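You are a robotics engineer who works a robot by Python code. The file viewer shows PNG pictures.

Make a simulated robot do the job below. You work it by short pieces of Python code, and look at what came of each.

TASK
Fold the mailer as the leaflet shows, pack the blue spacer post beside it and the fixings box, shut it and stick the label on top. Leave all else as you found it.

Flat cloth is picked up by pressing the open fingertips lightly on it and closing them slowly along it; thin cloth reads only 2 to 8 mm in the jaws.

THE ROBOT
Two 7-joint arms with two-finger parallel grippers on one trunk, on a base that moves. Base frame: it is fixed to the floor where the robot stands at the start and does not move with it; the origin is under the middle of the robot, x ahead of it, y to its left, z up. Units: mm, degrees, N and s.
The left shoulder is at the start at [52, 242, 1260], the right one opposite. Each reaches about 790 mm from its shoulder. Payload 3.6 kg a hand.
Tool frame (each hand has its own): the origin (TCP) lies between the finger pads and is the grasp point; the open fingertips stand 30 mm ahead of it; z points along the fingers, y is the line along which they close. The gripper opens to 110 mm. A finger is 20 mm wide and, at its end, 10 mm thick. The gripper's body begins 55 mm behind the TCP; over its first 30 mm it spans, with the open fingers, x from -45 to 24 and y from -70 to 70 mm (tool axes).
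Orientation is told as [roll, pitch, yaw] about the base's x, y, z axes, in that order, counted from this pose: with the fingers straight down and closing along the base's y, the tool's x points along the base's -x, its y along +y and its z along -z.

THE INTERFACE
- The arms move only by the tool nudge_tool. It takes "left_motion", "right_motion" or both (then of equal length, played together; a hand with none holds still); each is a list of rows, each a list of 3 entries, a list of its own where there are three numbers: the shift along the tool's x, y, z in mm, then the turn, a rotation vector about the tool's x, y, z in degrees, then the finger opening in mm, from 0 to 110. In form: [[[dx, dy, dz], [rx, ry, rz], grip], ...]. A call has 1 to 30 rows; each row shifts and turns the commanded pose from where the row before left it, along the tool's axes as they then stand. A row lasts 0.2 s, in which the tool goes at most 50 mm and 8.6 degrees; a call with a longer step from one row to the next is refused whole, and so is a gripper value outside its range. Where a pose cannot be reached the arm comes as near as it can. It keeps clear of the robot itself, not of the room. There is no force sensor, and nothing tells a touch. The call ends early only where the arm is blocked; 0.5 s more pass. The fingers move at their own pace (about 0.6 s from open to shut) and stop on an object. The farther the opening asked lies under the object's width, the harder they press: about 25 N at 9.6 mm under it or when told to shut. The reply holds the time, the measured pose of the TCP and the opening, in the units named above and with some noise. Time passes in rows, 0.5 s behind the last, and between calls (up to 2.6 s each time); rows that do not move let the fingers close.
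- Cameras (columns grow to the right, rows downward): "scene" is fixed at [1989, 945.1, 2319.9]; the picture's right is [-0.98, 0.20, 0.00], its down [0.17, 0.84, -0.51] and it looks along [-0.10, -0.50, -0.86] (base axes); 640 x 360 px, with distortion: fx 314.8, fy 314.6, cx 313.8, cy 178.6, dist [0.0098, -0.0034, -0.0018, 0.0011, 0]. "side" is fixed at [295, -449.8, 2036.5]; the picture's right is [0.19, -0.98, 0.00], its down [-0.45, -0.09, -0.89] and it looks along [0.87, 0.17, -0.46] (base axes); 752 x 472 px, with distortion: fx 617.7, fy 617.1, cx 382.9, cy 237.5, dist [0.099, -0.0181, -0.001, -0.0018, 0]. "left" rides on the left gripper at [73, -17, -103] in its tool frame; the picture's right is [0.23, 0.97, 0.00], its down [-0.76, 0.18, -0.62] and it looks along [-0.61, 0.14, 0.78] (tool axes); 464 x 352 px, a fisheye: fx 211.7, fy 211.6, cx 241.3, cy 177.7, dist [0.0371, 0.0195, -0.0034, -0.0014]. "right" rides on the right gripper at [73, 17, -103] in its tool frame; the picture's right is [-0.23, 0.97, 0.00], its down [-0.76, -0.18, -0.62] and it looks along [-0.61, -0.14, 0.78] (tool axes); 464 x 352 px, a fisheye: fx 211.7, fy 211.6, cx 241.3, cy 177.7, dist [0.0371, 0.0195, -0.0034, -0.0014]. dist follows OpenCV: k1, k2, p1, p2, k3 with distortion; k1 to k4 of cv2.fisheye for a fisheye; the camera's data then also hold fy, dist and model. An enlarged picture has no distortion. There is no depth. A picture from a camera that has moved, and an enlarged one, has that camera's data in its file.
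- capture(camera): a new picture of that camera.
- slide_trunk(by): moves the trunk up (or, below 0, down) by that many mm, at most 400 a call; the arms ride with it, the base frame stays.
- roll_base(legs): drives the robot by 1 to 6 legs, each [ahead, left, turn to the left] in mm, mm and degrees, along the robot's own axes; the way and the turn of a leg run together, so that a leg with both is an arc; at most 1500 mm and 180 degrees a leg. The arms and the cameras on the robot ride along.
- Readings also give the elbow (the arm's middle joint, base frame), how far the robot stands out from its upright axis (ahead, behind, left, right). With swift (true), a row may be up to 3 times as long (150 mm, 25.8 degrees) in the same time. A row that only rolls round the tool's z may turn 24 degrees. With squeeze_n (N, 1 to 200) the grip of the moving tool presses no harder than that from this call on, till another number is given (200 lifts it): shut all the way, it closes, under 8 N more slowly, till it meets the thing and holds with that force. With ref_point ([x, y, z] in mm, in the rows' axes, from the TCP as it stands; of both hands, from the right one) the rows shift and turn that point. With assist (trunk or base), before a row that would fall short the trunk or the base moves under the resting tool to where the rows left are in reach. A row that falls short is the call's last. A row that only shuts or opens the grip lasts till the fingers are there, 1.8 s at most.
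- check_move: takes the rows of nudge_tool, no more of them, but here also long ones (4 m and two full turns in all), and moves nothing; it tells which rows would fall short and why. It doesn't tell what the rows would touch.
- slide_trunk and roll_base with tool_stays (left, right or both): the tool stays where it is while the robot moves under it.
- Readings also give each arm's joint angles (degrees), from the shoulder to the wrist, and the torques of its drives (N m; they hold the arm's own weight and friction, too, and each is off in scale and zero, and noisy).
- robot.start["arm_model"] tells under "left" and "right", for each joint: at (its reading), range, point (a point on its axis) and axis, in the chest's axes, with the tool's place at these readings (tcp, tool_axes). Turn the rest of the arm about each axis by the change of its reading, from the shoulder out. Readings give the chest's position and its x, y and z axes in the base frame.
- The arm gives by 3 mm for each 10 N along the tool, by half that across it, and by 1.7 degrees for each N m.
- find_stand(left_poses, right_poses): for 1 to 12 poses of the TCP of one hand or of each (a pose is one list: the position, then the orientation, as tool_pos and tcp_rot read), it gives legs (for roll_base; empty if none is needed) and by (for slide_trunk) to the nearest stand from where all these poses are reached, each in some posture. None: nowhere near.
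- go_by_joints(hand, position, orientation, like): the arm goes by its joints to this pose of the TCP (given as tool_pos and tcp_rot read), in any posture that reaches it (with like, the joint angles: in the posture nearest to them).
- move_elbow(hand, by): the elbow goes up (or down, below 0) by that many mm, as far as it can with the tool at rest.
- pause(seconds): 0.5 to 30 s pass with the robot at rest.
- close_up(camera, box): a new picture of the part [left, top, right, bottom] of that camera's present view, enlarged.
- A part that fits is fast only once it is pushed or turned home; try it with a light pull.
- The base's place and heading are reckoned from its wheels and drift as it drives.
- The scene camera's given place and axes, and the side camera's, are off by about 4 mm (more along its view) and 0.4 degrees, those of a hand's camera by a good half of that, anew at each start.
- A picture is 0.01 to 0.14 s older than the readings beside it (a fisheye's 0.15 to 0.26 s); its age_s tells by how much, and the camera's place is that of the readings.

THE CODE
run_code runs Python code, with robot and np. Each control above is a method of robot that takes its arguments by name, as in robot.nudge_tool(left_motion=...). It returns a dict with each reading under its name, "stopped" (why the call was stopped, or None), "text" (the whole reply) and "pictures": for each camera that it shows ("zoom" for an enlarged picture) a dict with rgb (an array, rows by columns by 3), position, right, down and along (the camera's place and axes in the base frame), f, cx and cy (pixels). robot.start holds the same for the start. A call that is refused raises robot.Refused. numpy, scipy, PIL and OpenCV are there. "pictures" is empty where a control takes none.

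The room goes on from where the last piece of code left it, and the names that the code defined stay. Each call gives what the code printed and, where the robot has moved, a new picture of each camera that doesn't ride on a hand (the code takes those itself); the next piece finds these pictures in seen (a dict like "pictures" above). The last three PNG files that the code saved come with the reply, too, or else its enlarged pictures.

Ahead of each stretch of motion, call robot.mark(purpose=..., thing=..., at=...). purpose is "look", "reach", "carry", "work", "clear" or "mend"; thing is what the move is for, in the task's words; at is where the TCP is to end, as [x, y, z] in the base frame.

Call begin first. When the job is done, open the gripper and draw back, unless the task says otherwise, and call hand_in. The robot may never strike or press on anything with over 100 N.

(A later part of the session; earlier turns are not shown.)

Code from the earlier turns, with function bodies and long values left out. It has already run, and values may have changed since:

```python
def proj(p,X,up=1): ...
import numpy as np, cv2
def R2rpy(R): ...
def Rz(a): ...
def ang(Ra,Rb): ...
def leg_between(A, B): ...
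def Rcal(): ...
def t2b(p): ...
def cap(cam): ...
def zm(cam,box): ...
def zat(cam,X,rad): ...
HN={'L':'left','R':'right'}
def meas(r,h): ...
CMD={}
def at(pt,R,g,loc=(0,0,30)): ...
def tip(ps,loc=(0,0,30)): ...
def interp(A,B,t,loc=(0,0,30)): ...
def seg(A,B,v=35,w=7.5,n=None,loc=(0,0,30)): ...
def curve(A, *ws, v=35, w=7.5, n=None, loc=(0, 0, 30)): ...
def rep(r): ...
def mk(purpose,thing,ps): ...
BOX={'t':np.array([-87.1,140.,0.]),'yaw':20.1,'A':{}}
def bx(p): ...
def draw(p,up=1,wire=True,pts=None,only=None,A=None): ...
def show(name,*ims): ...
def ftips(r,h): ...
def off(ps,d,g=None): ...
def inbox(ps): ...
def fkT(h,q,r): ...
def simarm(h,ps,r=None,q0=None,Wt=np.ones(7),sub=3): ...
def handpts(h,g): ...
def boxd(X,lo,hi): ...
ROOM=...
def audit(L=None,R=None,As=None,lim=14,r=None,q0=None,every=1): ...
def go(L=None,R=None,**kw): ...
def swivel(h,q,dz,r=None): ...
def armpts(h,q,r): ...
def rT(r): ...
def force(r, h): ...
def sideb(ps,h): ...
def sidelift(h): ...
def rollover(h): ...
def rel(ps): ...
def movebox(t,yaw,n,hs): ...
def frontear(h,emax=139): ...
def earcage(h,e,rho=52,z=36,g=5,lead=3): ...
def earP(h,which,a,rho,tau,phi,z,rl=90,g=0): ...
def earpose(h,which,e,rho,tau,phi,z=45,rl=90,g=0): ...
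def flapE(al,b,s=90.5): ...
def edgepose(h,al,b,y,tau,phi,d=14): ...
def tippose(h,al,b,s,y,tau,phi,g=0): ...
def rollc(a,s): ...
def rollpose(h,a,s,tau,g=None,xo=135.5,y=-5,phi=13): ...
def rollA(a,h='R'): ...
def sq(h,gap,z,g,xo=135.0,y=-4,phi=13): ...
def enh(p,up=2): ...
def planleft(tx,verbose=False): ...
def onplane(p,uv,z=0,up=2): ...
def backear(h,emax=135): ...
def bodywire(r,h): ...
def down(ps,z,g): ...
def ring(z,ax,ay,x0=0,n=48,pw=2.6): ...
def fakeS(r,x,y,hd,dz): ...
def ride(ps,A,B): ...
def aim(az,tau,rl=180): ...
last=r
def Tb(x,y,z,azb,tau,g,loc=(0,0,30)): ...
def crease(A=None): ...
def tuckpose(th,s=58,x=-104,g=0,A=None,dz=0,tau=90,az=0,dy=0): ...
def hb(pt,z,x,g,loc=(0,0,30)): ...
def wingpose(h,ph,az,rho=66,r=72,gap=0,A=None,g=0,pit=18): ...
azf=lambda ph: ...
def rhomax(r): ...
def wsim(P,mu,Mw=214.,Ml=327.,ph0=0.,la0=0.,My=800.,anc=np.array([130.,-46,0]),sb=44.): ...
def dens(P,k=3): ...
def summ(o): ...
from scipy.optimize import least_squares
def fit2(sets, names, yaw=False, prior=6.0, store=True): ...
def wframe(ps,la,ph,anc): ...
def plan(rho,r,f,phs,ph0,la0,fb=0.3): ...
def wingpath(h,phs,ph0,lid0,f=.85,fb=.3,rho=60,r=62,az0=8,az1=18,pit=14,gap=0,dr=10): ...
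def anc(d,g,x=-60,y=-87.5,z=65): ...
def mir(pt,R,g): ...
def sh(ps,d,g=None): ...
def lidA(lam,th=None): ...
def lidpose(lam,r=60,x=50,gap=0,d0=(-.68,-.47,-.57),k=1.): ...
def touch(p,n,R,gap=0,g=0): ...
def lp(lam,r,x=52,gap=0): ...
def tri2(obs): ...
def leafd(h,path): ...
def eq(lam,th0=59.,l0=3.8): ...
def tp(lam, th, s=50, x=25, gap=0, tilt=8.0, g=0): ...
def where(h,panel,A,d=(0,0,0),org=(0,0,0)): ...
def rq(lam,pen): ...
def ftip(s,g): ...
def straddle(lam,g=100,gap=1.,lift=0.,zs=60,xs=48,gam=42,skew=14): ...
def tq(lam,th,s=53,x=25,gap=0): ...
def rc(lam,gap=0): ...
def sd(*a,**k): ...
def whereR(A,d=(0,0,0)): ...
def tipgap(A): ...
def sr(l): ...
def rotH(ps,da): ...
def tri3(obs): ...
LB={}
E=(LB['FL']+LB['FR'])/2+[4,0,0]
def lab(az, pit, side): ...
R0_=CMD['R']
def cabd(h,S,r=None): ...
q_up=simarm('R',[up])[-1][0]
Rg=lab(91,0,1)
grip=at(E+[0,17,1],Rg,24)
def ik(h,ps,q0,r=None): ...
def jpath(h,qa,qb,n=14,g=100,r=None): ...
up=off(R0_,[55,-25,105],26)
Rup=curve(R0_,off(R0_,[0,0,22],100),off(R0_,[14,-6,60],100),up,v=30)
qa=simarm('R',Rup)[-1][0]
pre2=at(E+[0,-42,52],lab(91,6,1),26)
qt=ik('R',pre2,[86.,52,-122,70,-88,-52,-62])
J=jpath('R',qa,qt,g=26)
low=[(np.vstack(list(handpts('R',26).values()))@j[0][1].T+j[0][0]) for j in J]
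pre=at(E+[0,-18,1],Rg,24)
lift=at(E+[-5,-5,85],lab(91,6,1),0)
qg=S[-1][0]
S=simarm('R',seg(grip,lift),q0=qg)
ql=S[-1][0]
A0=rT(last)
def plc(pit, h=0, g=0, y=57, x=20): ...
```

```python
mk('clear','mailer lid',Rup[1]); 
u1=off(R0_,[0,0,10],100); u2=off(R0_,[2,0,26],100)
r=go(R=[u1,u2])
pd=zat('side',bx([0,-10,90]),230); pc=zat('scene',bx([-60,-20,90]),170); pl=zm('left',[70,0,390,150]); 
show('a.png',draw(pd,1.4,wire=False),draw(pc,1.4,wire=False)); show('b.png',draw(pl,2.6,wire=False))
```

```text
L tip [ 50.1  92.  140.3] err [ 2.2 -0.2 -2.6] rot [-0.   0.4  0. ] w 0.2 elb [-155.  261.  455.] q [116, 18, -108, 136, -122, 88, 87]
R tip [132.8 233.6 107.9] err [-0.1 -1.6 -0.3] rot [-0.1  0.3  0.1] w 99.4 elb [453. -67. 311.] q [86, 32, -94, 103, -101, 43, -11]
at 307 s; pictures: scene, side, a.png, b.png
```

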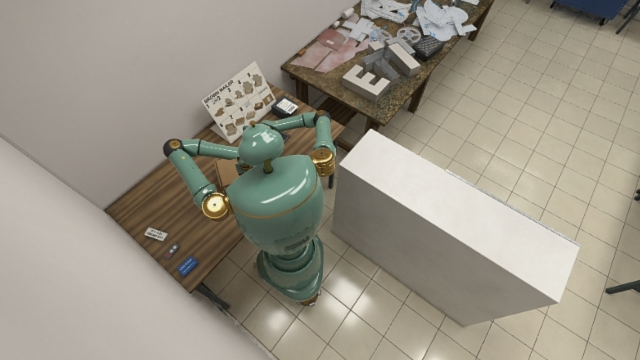

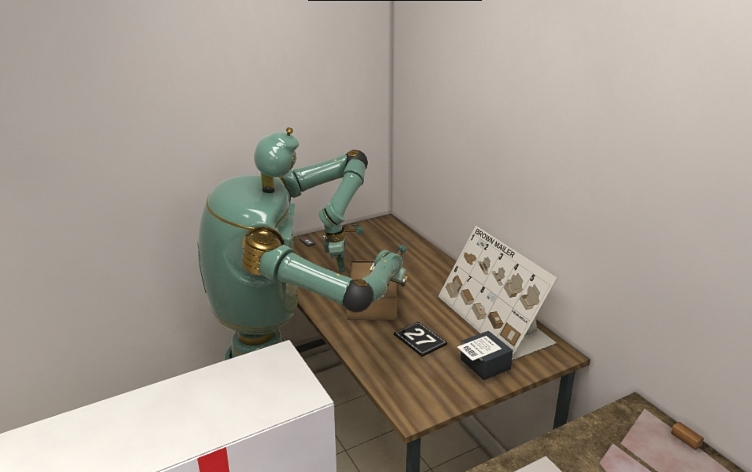

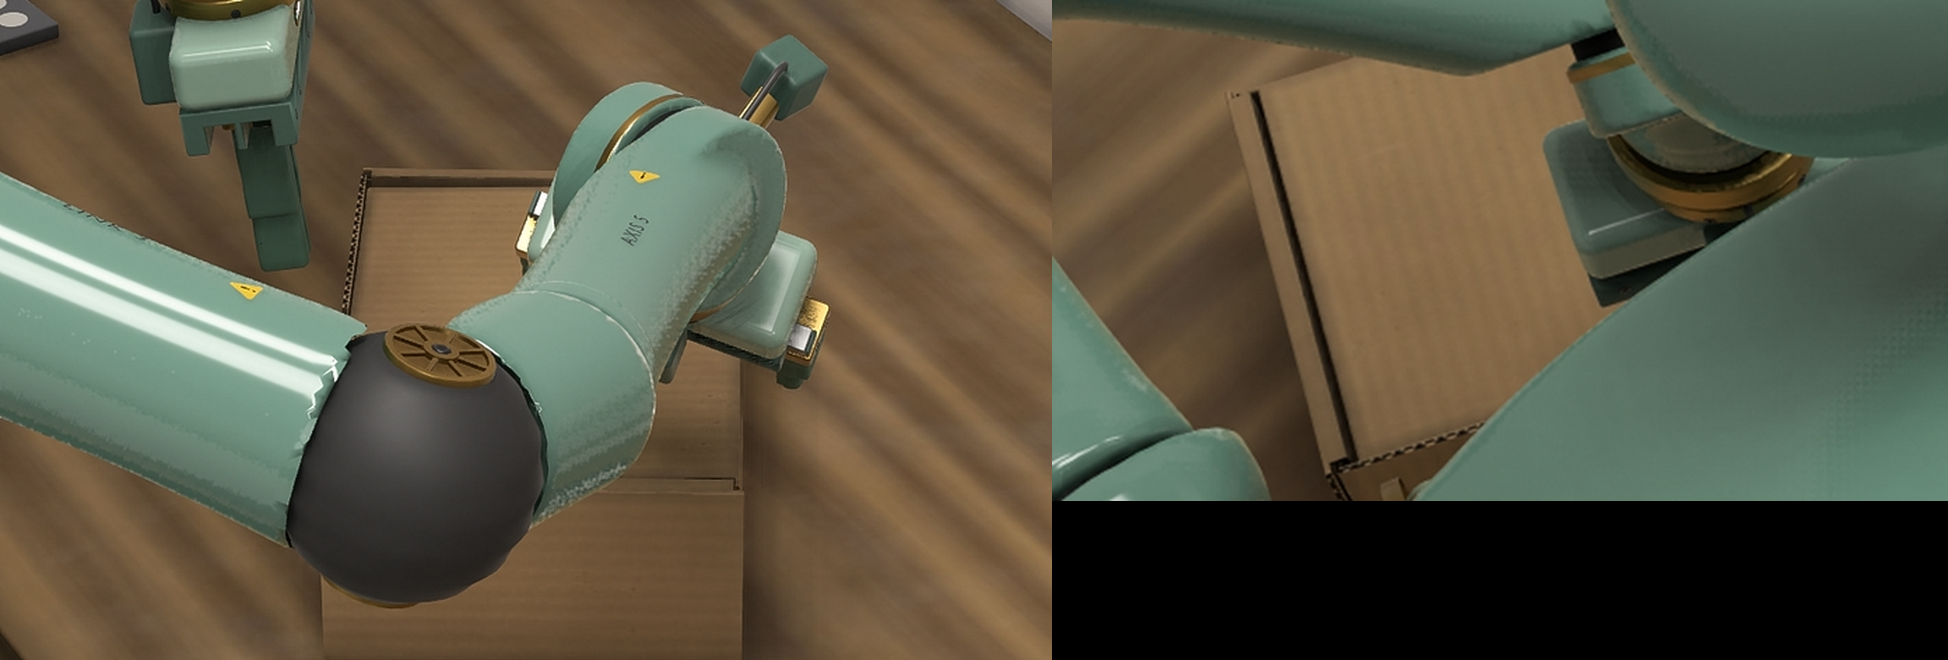

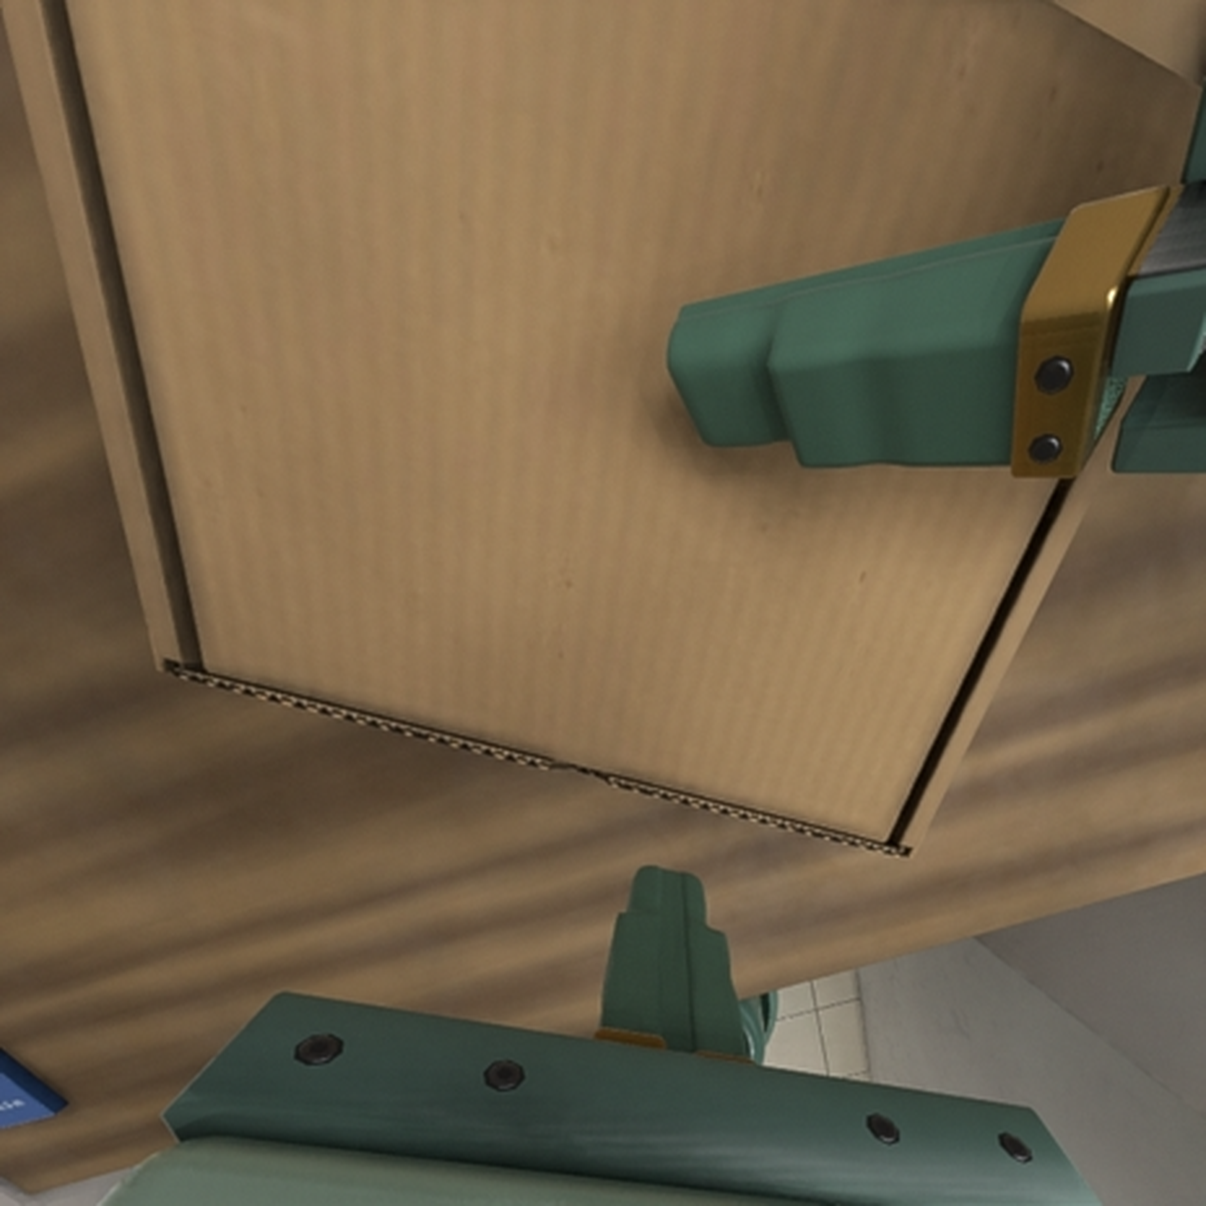

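```python
ref_lid=cap('left')
Rup=curve(CMD['R'],off(R0_,[14,-6,62],90),up,v=30)
mk('reach','label',pre2); r=go(R=Rup,quiet=True)
qa=np.array(r['right_joint angles']); J=jpath('R',qa,qt,g=26); print('cab',cabd('R',[(j[1],) for j in J]),min(tip(j[0])[2] for j in J))
r=robot.go_by_joints(hand='right',position=t2b(pre2[0]).tolist(),orientation=R2rpy(Rcal().T@pre2[1]).tolist(),like=qt.tolist())
print(r['stopped']); last=r; CMD['R']=pre2; rep(r)
pr=cap('right'); pl=cap('left'); 
LBp=np.array([LB[k] for k in('FL','FR','BR','BL','barL','barR')])
show('a.png',draw(pr,2.4,wire=False,pts=LBp)); show('b.png',draw(ref_lid,1.8,wire=False),draw(pl,1.8,wire=False))
zs=zat('side',E+[0,0,20],130); show('c.png',draw(zs,2,wire=False,pts=np.array(ftips(r,'R'))))
```

```text
cab [ 90. 111.] 127.14066612066541
None
L tip [ 50.3  91.9 140.4] err [ 2.2 -0.3 -2.5] rot [-0.1  0.3 -0.1] w 0.2 elb [-156.  260.  452.] q [116, 18, -108, 136, -122, 88, 87]
R tip [580.9 199.  130.9] err [ 0.2 -0.7  0.8] rot [0.2 0.  0.2] w 25.8 elb [ 517. -232.  338.] q [91, 64, -122, 80, -96, -42, -64]
at 310 s; pictures: scene, side, a.png, b.png, c.png
```

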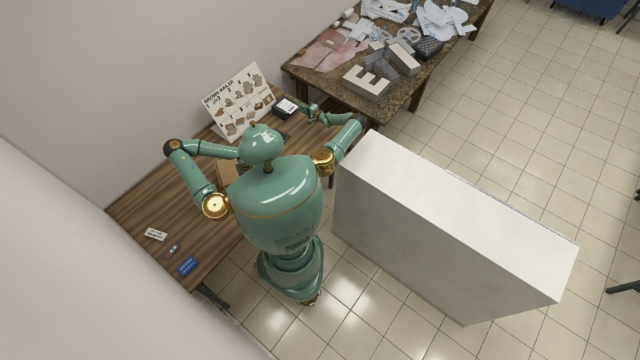

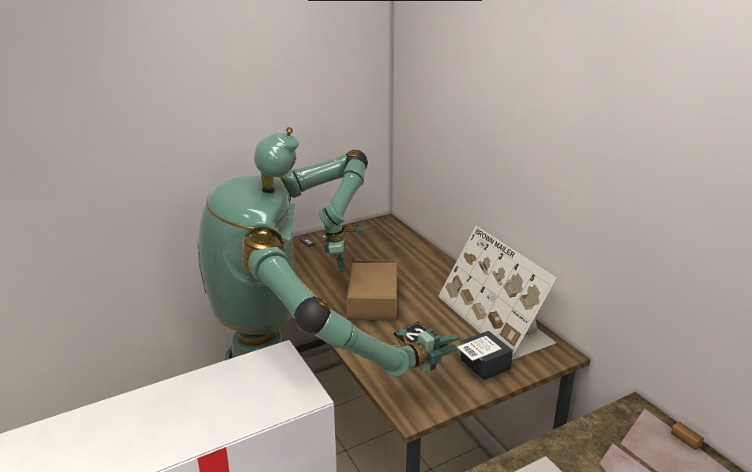

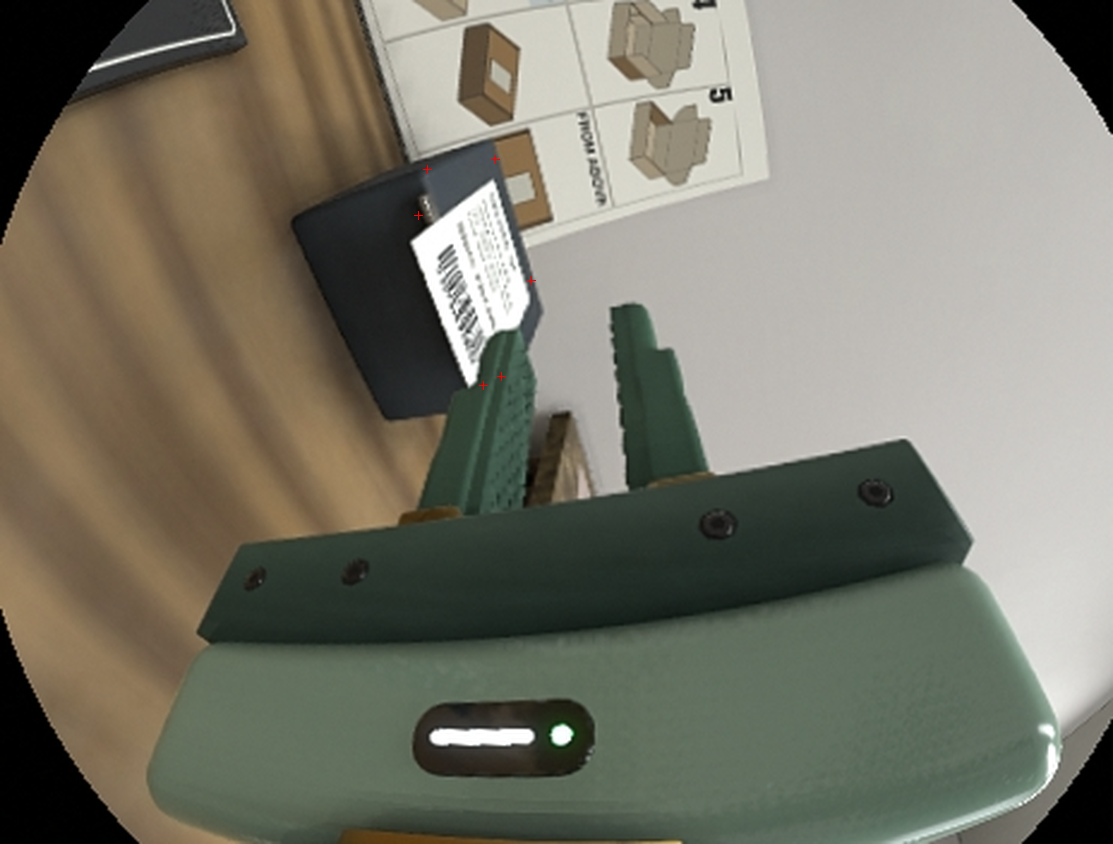

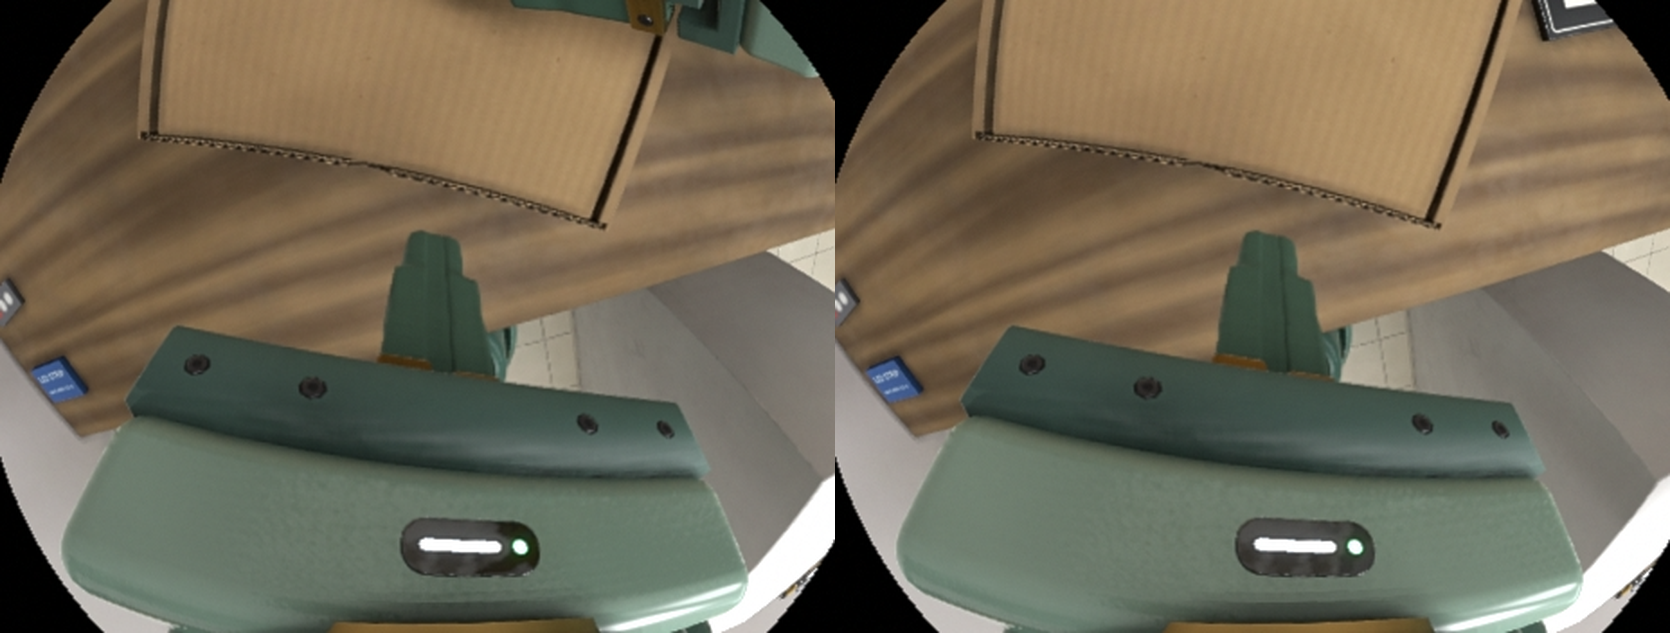

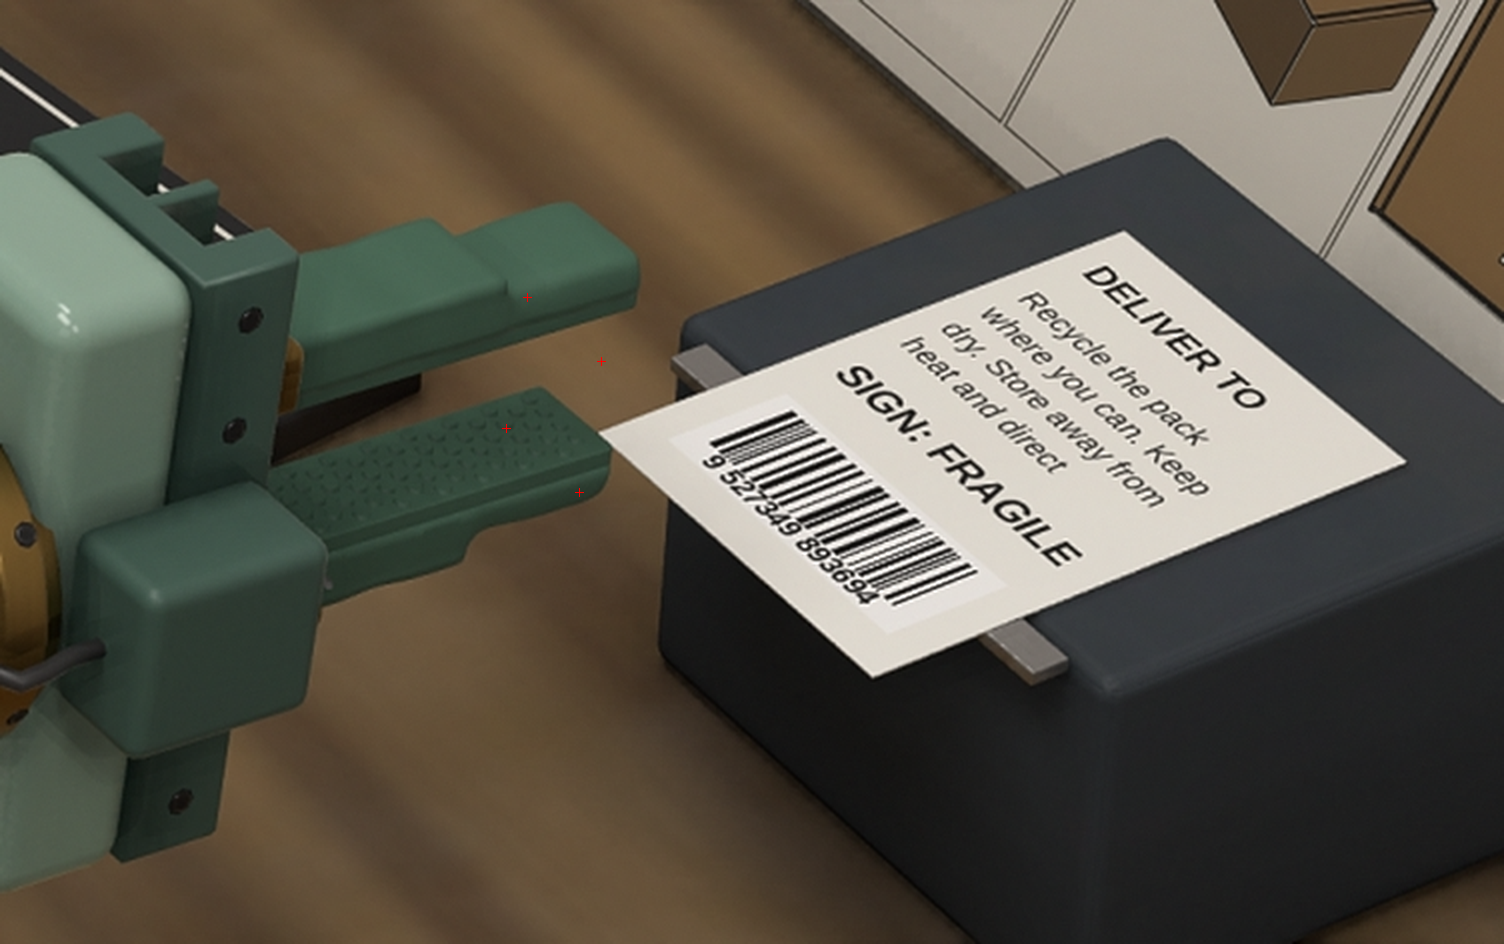

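```python
zr=zm('right',[112,48,242,178]); zc=zat('scene',E+[0,-10,20],130)
show('a.png',draw(zr,2.4,wire=False)); show('b.png',draw(zc,2,wire=False,pts=np.array(ftips(last,'R'))))
```

```text
at 310 s; pictures: a.png, b.png
```

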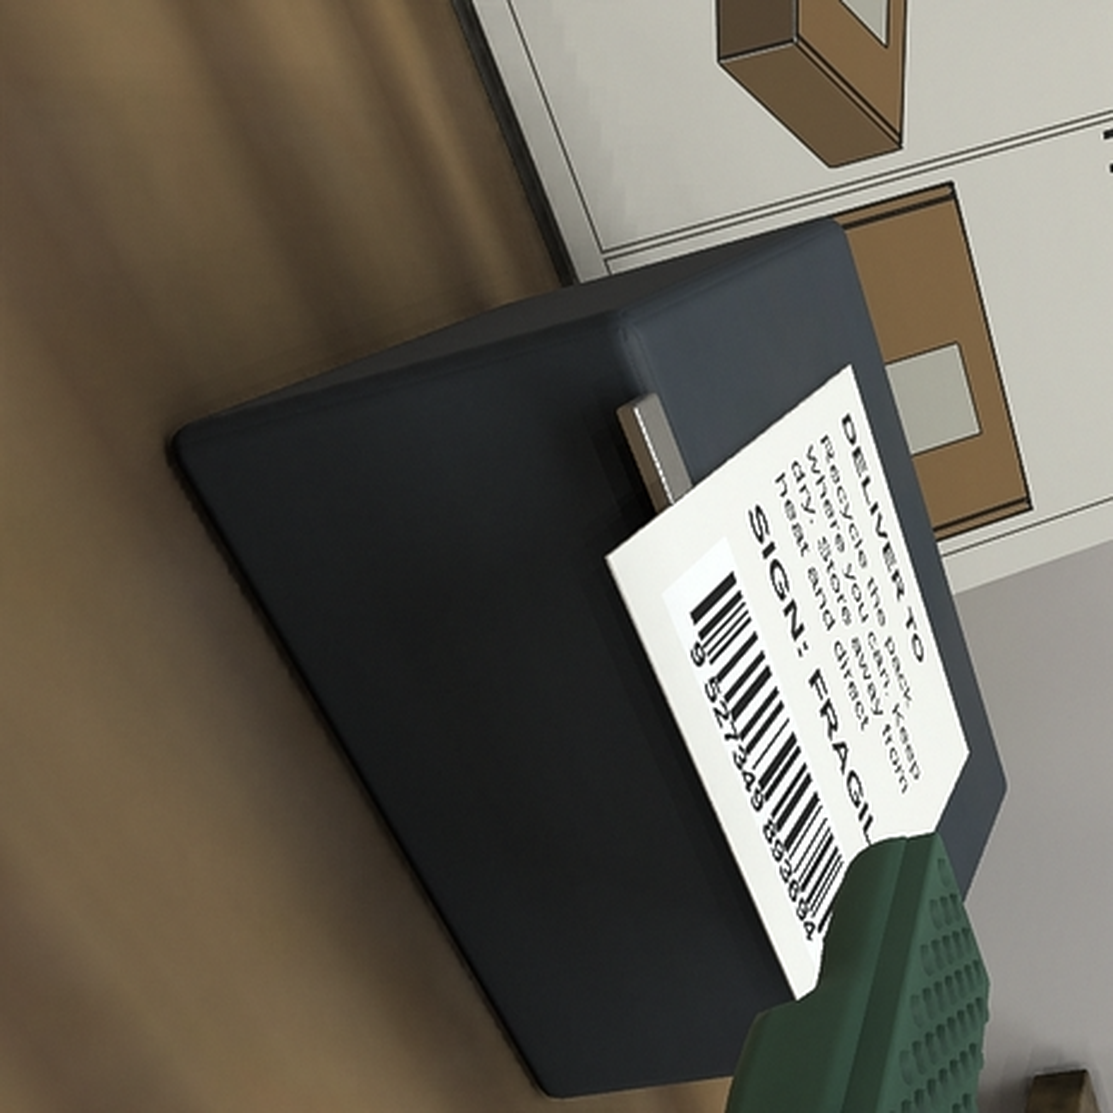

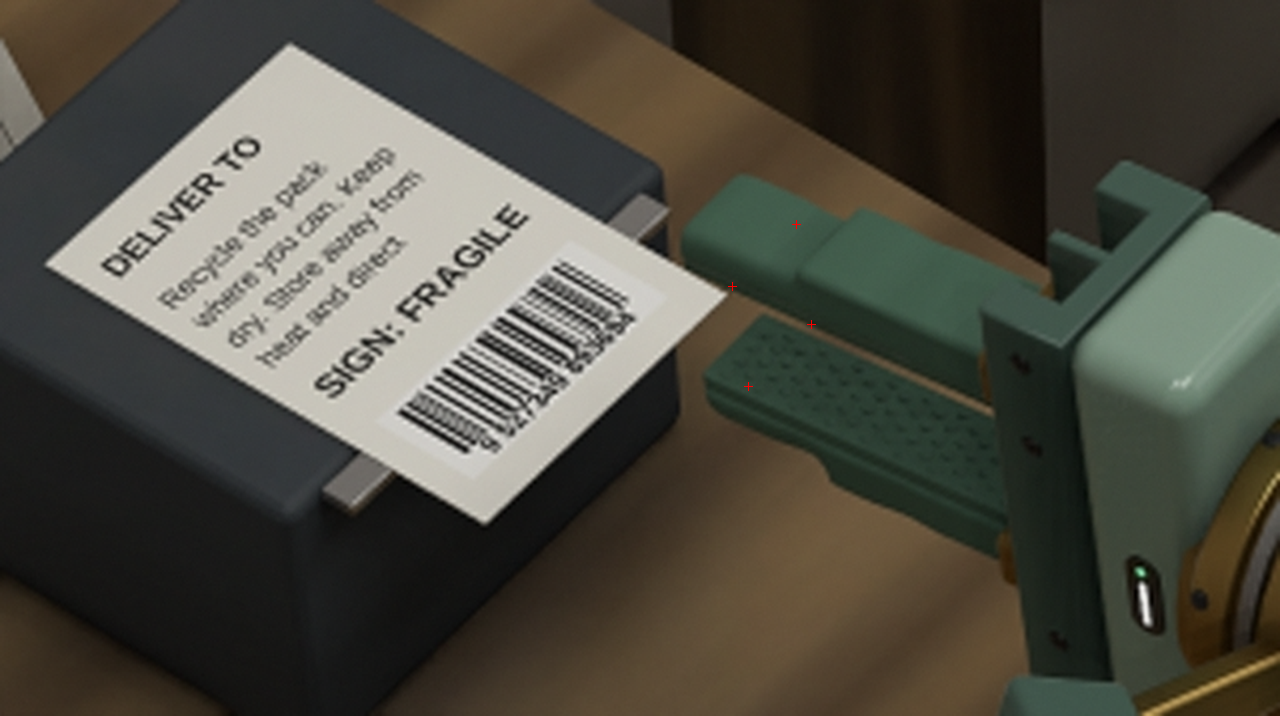

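```python
ft=np.array(ftips(last,'R')); print(ft.round(1))
a,e1=tri3([(zs,(541,387),2),(zc,(705,373),2)]); b,e2=tri3([(zs,(610,448),2),(zc,(764,314),2)]); print(a.round(1),b.round(1),e1,e2)
lo=ft[ft[:,2].argsort()[:2]]; dfix=(a+b)/2-lo.mean(0); print('fixed cams minus hand',dfix.round(1))
obs={'FL':(606,557),'BL':(850,366),'BR':(969,751),'barL':(617,409)}
def f(v): return np.concatenate([(proj(zr,LB[k]+v,2.4)[0]-uv)/2.4*np.linalg.norm(LB[k]-zr['position'])/zr['f'] for k,uv in obs.items()])
s=least_squares(f,[0,0,0]); print('hand cam shift',s.x.round(1),s.fun.round(1))
```

```text
[[590.9 197.9 118. ]
 [570.9 197.5 118. ]
 [590.9 200.5 143.7]
 [570.9 200.1 143.7]]
[567.3 206.  119.9] [586.2 206.6 119.8] 1.1292599774305876 0.9980835633255787
fixed cams minus hand [-4.1  8.6  1.8]
hand cam shift [  9.1 -10.5  -1.2] [ 0.2  2.3 -1.2 -1.8 -0.3 -0.3  1.3 -0.1]
at 310 s; pictures: none, as the robot has not moved
```

```python
DLB=np.array([5.5,-9.2,-1.6]); E=(LB['FL']+LB['FR'])/2+DLB
Rg=lab(90,0,1); pre=at(E+[0,-14,3],Rg,24); grip=at(E+[0,16,1.5],Rg,22)
way=curve(CMD['R'],at(E+[0,-26,16],lab(90.3,2,1),25),pre,grip,v=20)
S=simarm('R',way); print(cabd('R',S),[tip(p).round().tolist() for p in way])
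mk('reach','label',grip); r=go(R=way)
zr=zm('right',[160,70,300,210]); zs=zat('side',E+[0,10,0],100); zc=zat('scene',E+[0,10,0],110)
show('a.png',draw(zr,2.2,wire=False)); show('b.png',draw(zs,1.3,wire=False),draw(zc,1.4,wire=False))
```

```text
[58. 36.] [[582.0, 201.0, 112.0], [582.0, 205.0, 96.0], [582.0, 214.0, 81.0], [582.0, 229.0, 78.0], [582.0, 248.0, 78.0]]
L tip [ 50.3  91.8 140.3] err [ 2.3 -0.4 -2.6] rot [-0.1  0.3 -0.1] w 0.2 elb [-156.  260.  452.] q [116, 18, -108, 136, -122, 88, 87]
R tip [582.5 247.9  77.9] err [ 0.3 -0.6  0.4] rot [-0.1 -0.1  0.3] w 21.6 elb [ 489. -161.  279.] q [76, 48, -116, 57, -90, -55, -57]
at 312 s; pictures: scene, side, a.png, b.png
```

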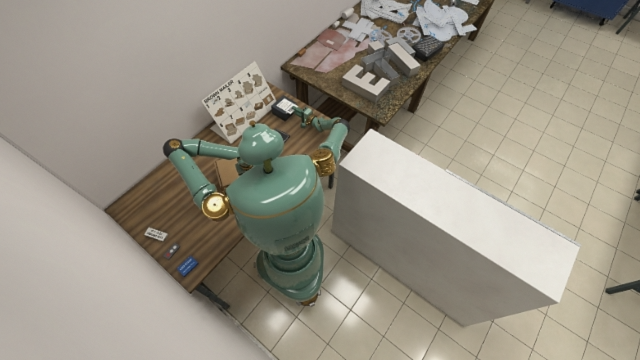

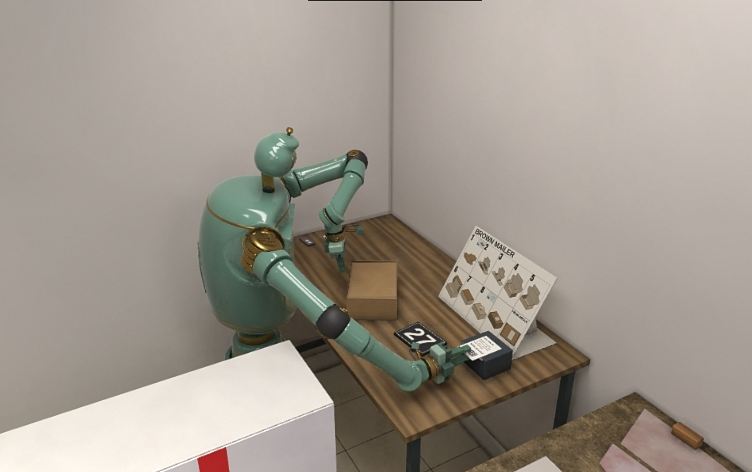

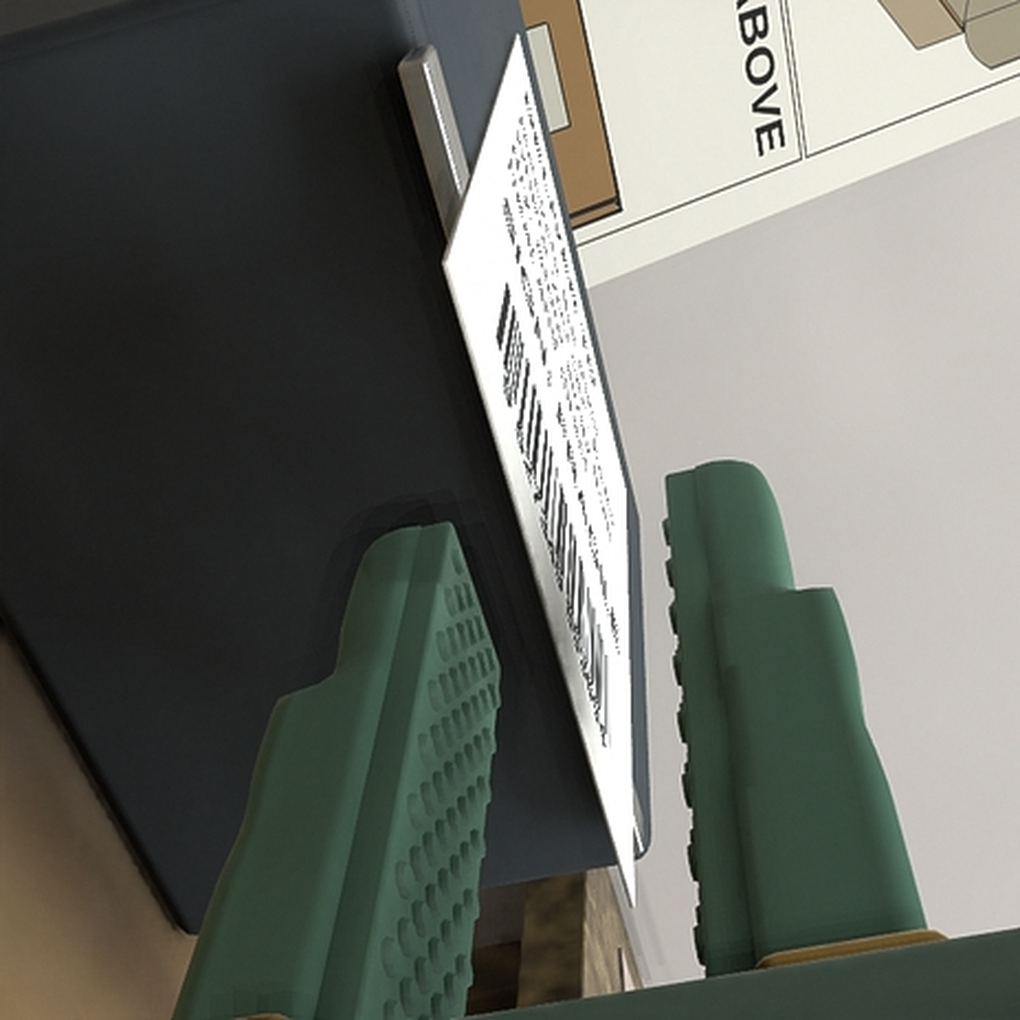

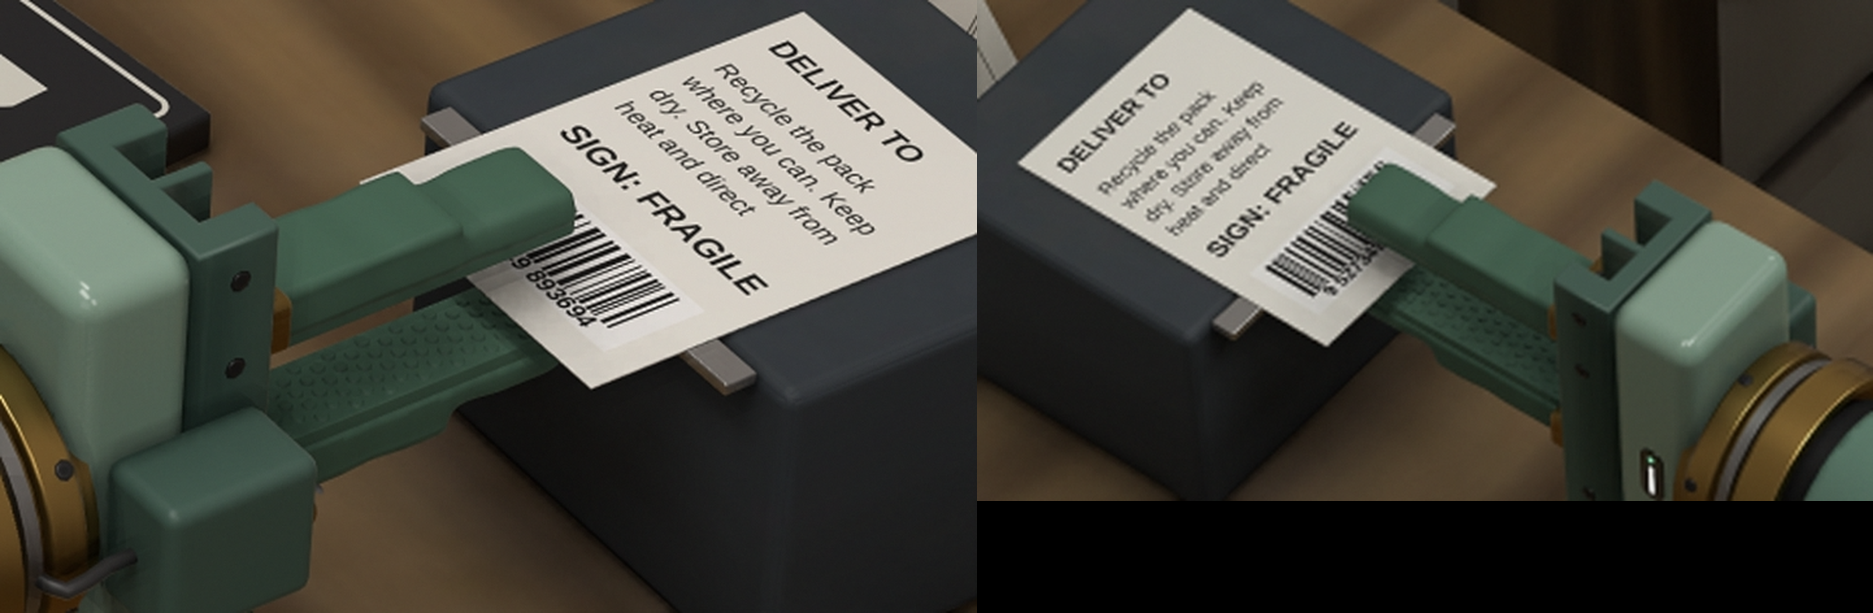

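```python
P,R=meas(last,'R'); w=last['right_width']
print(R.round(2))
F=np.array([P+R@[10,s*w/2,30] for s in(-1,1)]); print(F.round(1),proj(zr,F,2.2).round())
obs={'FL':(443,263),'FR':(636,908),'BL':(519,33),'BR':(626,490)}
Q={'FL':(-38.2,0),'FR':(38.2,0),'BL':(-38.2,114.4),'BR':(38.2,114.4)}
def f(v): return np.concatenate([(proj(zr,v[:3]+Rz(v[3])@np.array([*Q[k],0.]),2.2)[0]-uv)/2.2*170/zr['f'] for k,uv in obs.items()])
s=least_squares(f,[*E,0]); print(s.x.round(1),s.fun.round(1),'tip',(P+R[:,2]*30).round(1))
```

```text
[[-1. -0. -0.]
 [-0.  0.  1.]
 [-0.  1. -0.]]
[[572.5 247.8  67.1]
 [572.5 247.9  88.7]] [[461. 515.]
 [662. 472.]]
[582.3 235.9  75.3  -0.7] [ 0.4 -0.1 -0.3  0.1 -0.2  0.  -0.1 -0. ] tip [582.5 247.9  77.9]
at 312 s; pictures: none, as the robot has not moved
```

```python
g0=off(CMD['R'],[0,3,-1.6],12); g1=(g0[0],g0[1],0.)
mk('reach','label',g1); r=go(R=[g0,g1])
T0=tip(g1)
peel=[at(T0+[0,0,dz],lab(90,p,1),0) for dz,p in [(4,2),(10,4.5),(19,6),(32,6)]]
mk('carry','label',peel[-1]); r=go(R=peel); print(force(r,'R'))
zr=zm('right',[140,50,300,210]); zs=zat('side',E+[0,30,10],120); zc=zat('scene',E+[0,30,10],130)
show('a.png',draw(zr,2.2,wire=False)); show('b.png',draw(zs,1.3,wire=False),draw(zc,1.4,wire=False))
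```

```text
L tip [ 50.1  92.1 140.2] err [ 2.1 -0.1 -2.7] rot [-0.1  0.3  0.2] w 0.2 elb [-156.  260.  452.] q [116, 18, -108, 136, -122, 88, 87]
R tip [583.  250.7  76.4] err [ 0.9 -0.7  0.5] rot [-0.1 -0.1  0.3] w 0.1 elb [ 488. -158.  276.] q [76, 47, -116, 56, -90, -55, -57]
L tip [ 50.3  91.7 140.2] err [ 2.2 -0.5 -2.7] rot [-0.1  0.3  0. ] w 0.2 elb [-156.  260.  452.] q [115, 18, -108, 136, -122, 87, 87]
R tip [582.2 251.  109.3] err [-0.2 -0.4  1.3] rot [-0.  -0.1 -0.1] w 0.1 elb [ 506. -175.  320.] q [87, 53, -121, 68, -91, -43, -63]
[ 1.9  3.1 -2.3]
at 314 s; pictures: scene, side, a.png, b.png
```

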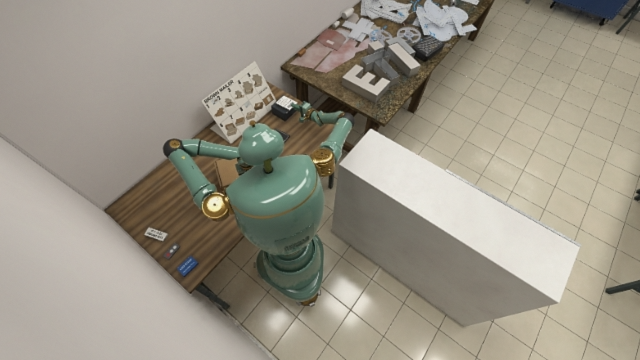

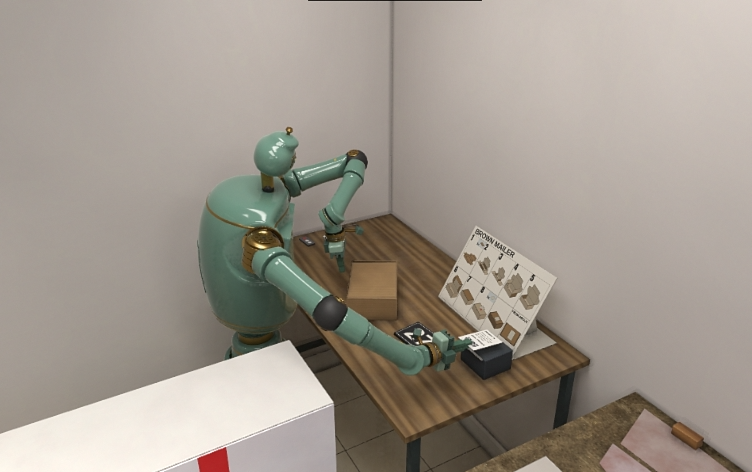

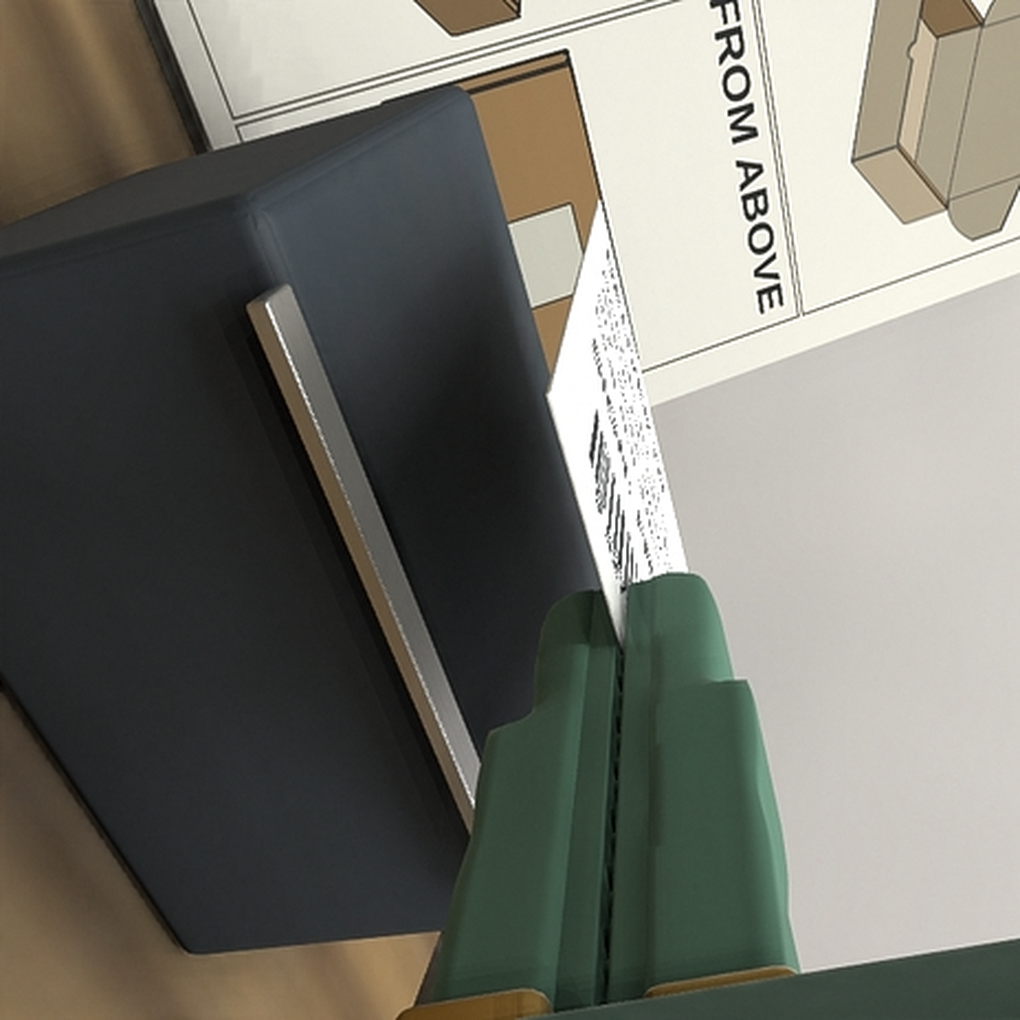

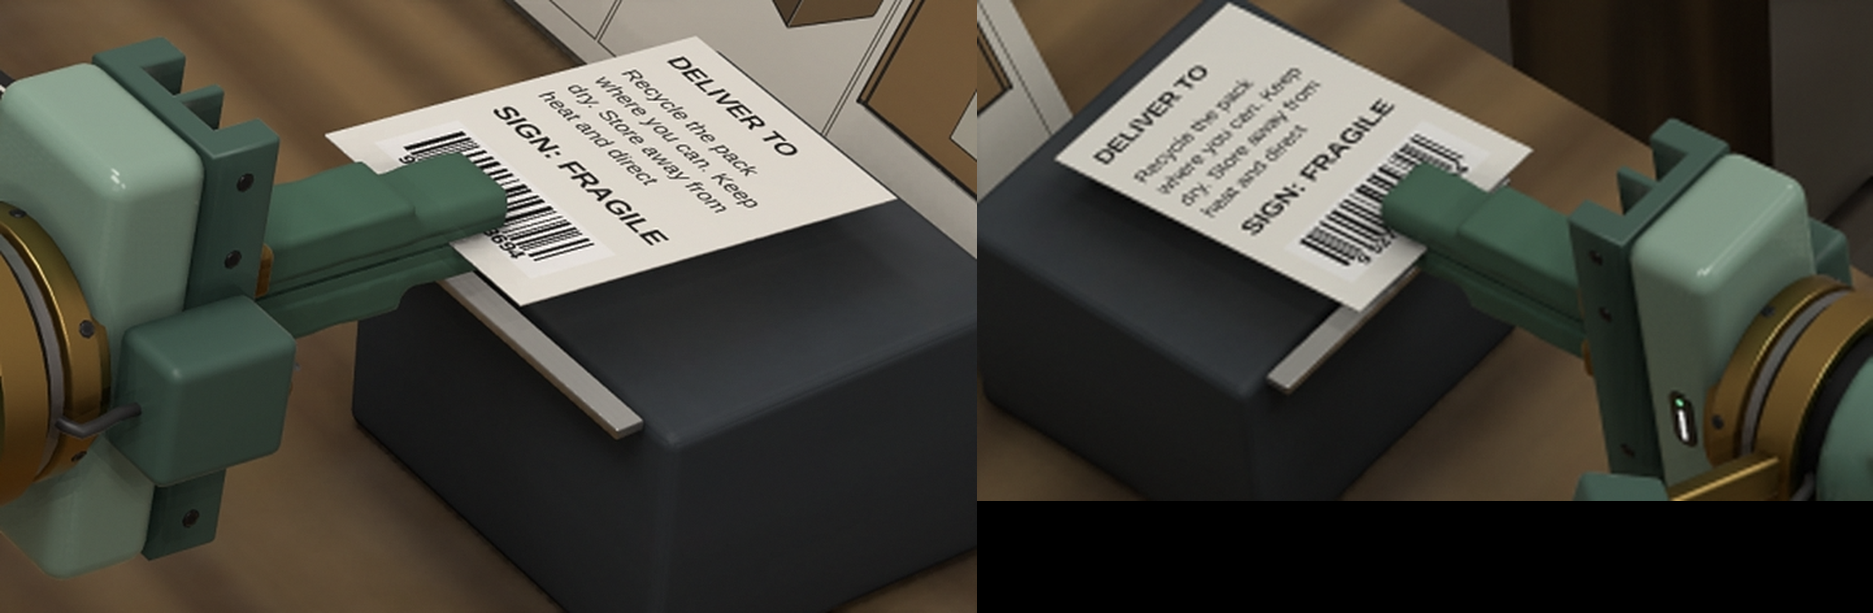

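```python
P,R=meas(last,'R')
cs={'FL':((325,133),(1357-977,312)),'FR':((522,307),(1534-977,150)),'BR':((897,198),(1229-977,2)),'BL':((696,36),(1054-977,159))}
C={k:(tri3([(zs,a,1.3),(zc,b,1.4)])[0]-dfix-P)@R for k,(a,b) in cs.items()}; print({k:v.round(1) for k,v in C.items()})
obs={'FL':(547,395),'BL':(600,201)}
def f(v): return np.concatenate([(proj(zr,P+R@np.array([v[0]-Q[k][0],0.0,v[1]+Q[k][1]]),2.2)[0]-uv)/2.2*170/zr['f'] for k,uv in obs.items()])
s=least_squares(f,[0,14.]); print(s.x.round(1),s.fun.round(1))
LOC=np.array([0.3,0,13.7+114.4])
def plc(pit,h=0,g=0,y=57.2,x=20): return inbox(at([x,y,91+h],lab(90,pit,1),g,LOC))
A0=rT(last)
for back in (115,135):
    B=(A0[0]-back*np.cos(np.radians(63.5)),A0[1]-back*np.sin(np.radians(63.5)),63.5); rf=fakeS(last,*B,0)
    sv=dict(CMD); CMD['R']=ride(CMD['R'],A0,B); CMD['L']=ride(CMD['L'],A0,B)
    m1=at([440,160,160],lab(80,10,1),0); m2=plc(13,42,x=150,y=62)
    Rw=curve(CMD['R'],m1,m2,plc(13,22),v=40)
    Lw=curve(CMD['L'],Tb(-10,-120,190,90,6,20),Tb(5,30,170,90,3,40),Tb(20,62,150,90,3,40),v=45)
    q=audit(R=Rw,L=Lw,r=rf,q0={h:np.array(last[HN[h]+'_joint angles']) for h in 'LR'},lim=20)
    print([s[1].round().tolist() for s in simarm('R',Rw,rf,np.array(last['right_joint angles']))][::2])
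    audit(R=[plc(13,0),sh(plc(13,0),[0,-60,14])],L=[Tb(20,60,93,90,0,40)],r=rf,q0=q,lim=20); CMD.update(sv)
```

```text
{'FL': array([41.6,  0.3, 15.4]), 'FR': array([-35.6,   0.1,  15.5]), 'BR': array([-34.4,   0.4, 129.6]), 'BL': array([ 42.2,  -0.2, 129.3])}
[ 0.8 13.2] [ 0.8  0.7  0.1 -1.5]
13 rows; near: R arm-cab 1@9, R arm-chest 10@10
  L q end [110, 7, -112, 61, -100, 89, 20] margin [48, 30, 35, 12, 48, 75, 96] min|j6| 86 maxdq 13 err 0.0 0.0 elb [-149.  144.  425.]
  R q end [61, 0, -94, 100, 25, -136, -129] margin [75, 23, 29, 17, 89, 24, 36] min|j6| 33 maxdq 27 err 0.0 0.0 elb [ 235. -121.  186.]
[[459.0, -295.0, 331.0], [460.0, -290.0, 351.0], [453.0, -265.0, 339.0], [431.0, -230.0, 299.0], [375.0, -193.0, 227.0], [304.0, -163.0, 182.0], [235.0, -121.0, 186.0]]
2 rows; near: L fing-back 12@0, L fing-lid 2@0, R fing-front 16@0, R fing-lid 13@0, R fing-tuck 18@0, R arm-chest -29@1
  L q end [103, 4, -113, 55, -99, 87, 17] margin [67, 27, 34, 53, 65, 77, 155] min|j6| 87 maxdq 0 err 0.0 0.0 elb [-135.  141.  387.]
  R q end [52, -2, -95, 105, 22, -146, -127] margin [109, 21, 50, 39, 141, 18, 45] min|j6| 133 maxdq 13 err 0.0 0.0 elb [ 209. -149.  150.]
13 rows; near: R arm-cab 4@9, R arm-chest 30@10
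  L q end [108, 3, -112, 52, -98, 91, 13] margin [49, 26, 35, 12, 48, 73, 96] min|j6| 86 maxdq 16 err 0.0 0.0 elb [-140.  119.  417.]
  R q end [65, 0, -96, 98, 26, -132, -128] margin [75, 23, 29, 20, 89, 28, 36] min|j6| 32 maxdq 27 err 0.0 0.0 elb [ 231. -129.  201.]
[[448.0, -305.0, 331.0], [448.0, -292.0, 351.0], [440.0, -271.0, 343.0], [420.0, -239.0, 306.0], [369.0, -202.0, 241.0], [302.0, -170.0, 198.0], [231.0, -129.0, 201.0]]
2 rows; near: L fing-back 12@0, L fing-lid 2@0, R fing-front 16@0, R fing-lid 13@0, R fing-tuck 18@0, R arm-chest -10@1
  L q end [101, 0, -113, 44, -98, 89, 10] margin [69, 23, 34, 42, 66, 75, 162] min|j6| 89 maxdq 0 err 0.0 0.0 elb [-124.  112.  378.]
  R q end [56, -2, -95, 103, 24, -143, -126] margin [106, 21, 49, 41, 139, 21, 45] min|j6| 129 maxdq 13 err 0.0 0.0 elb [ 209. -155.  163.]
at 314 s; pictures: none, as the robot has not moved
```

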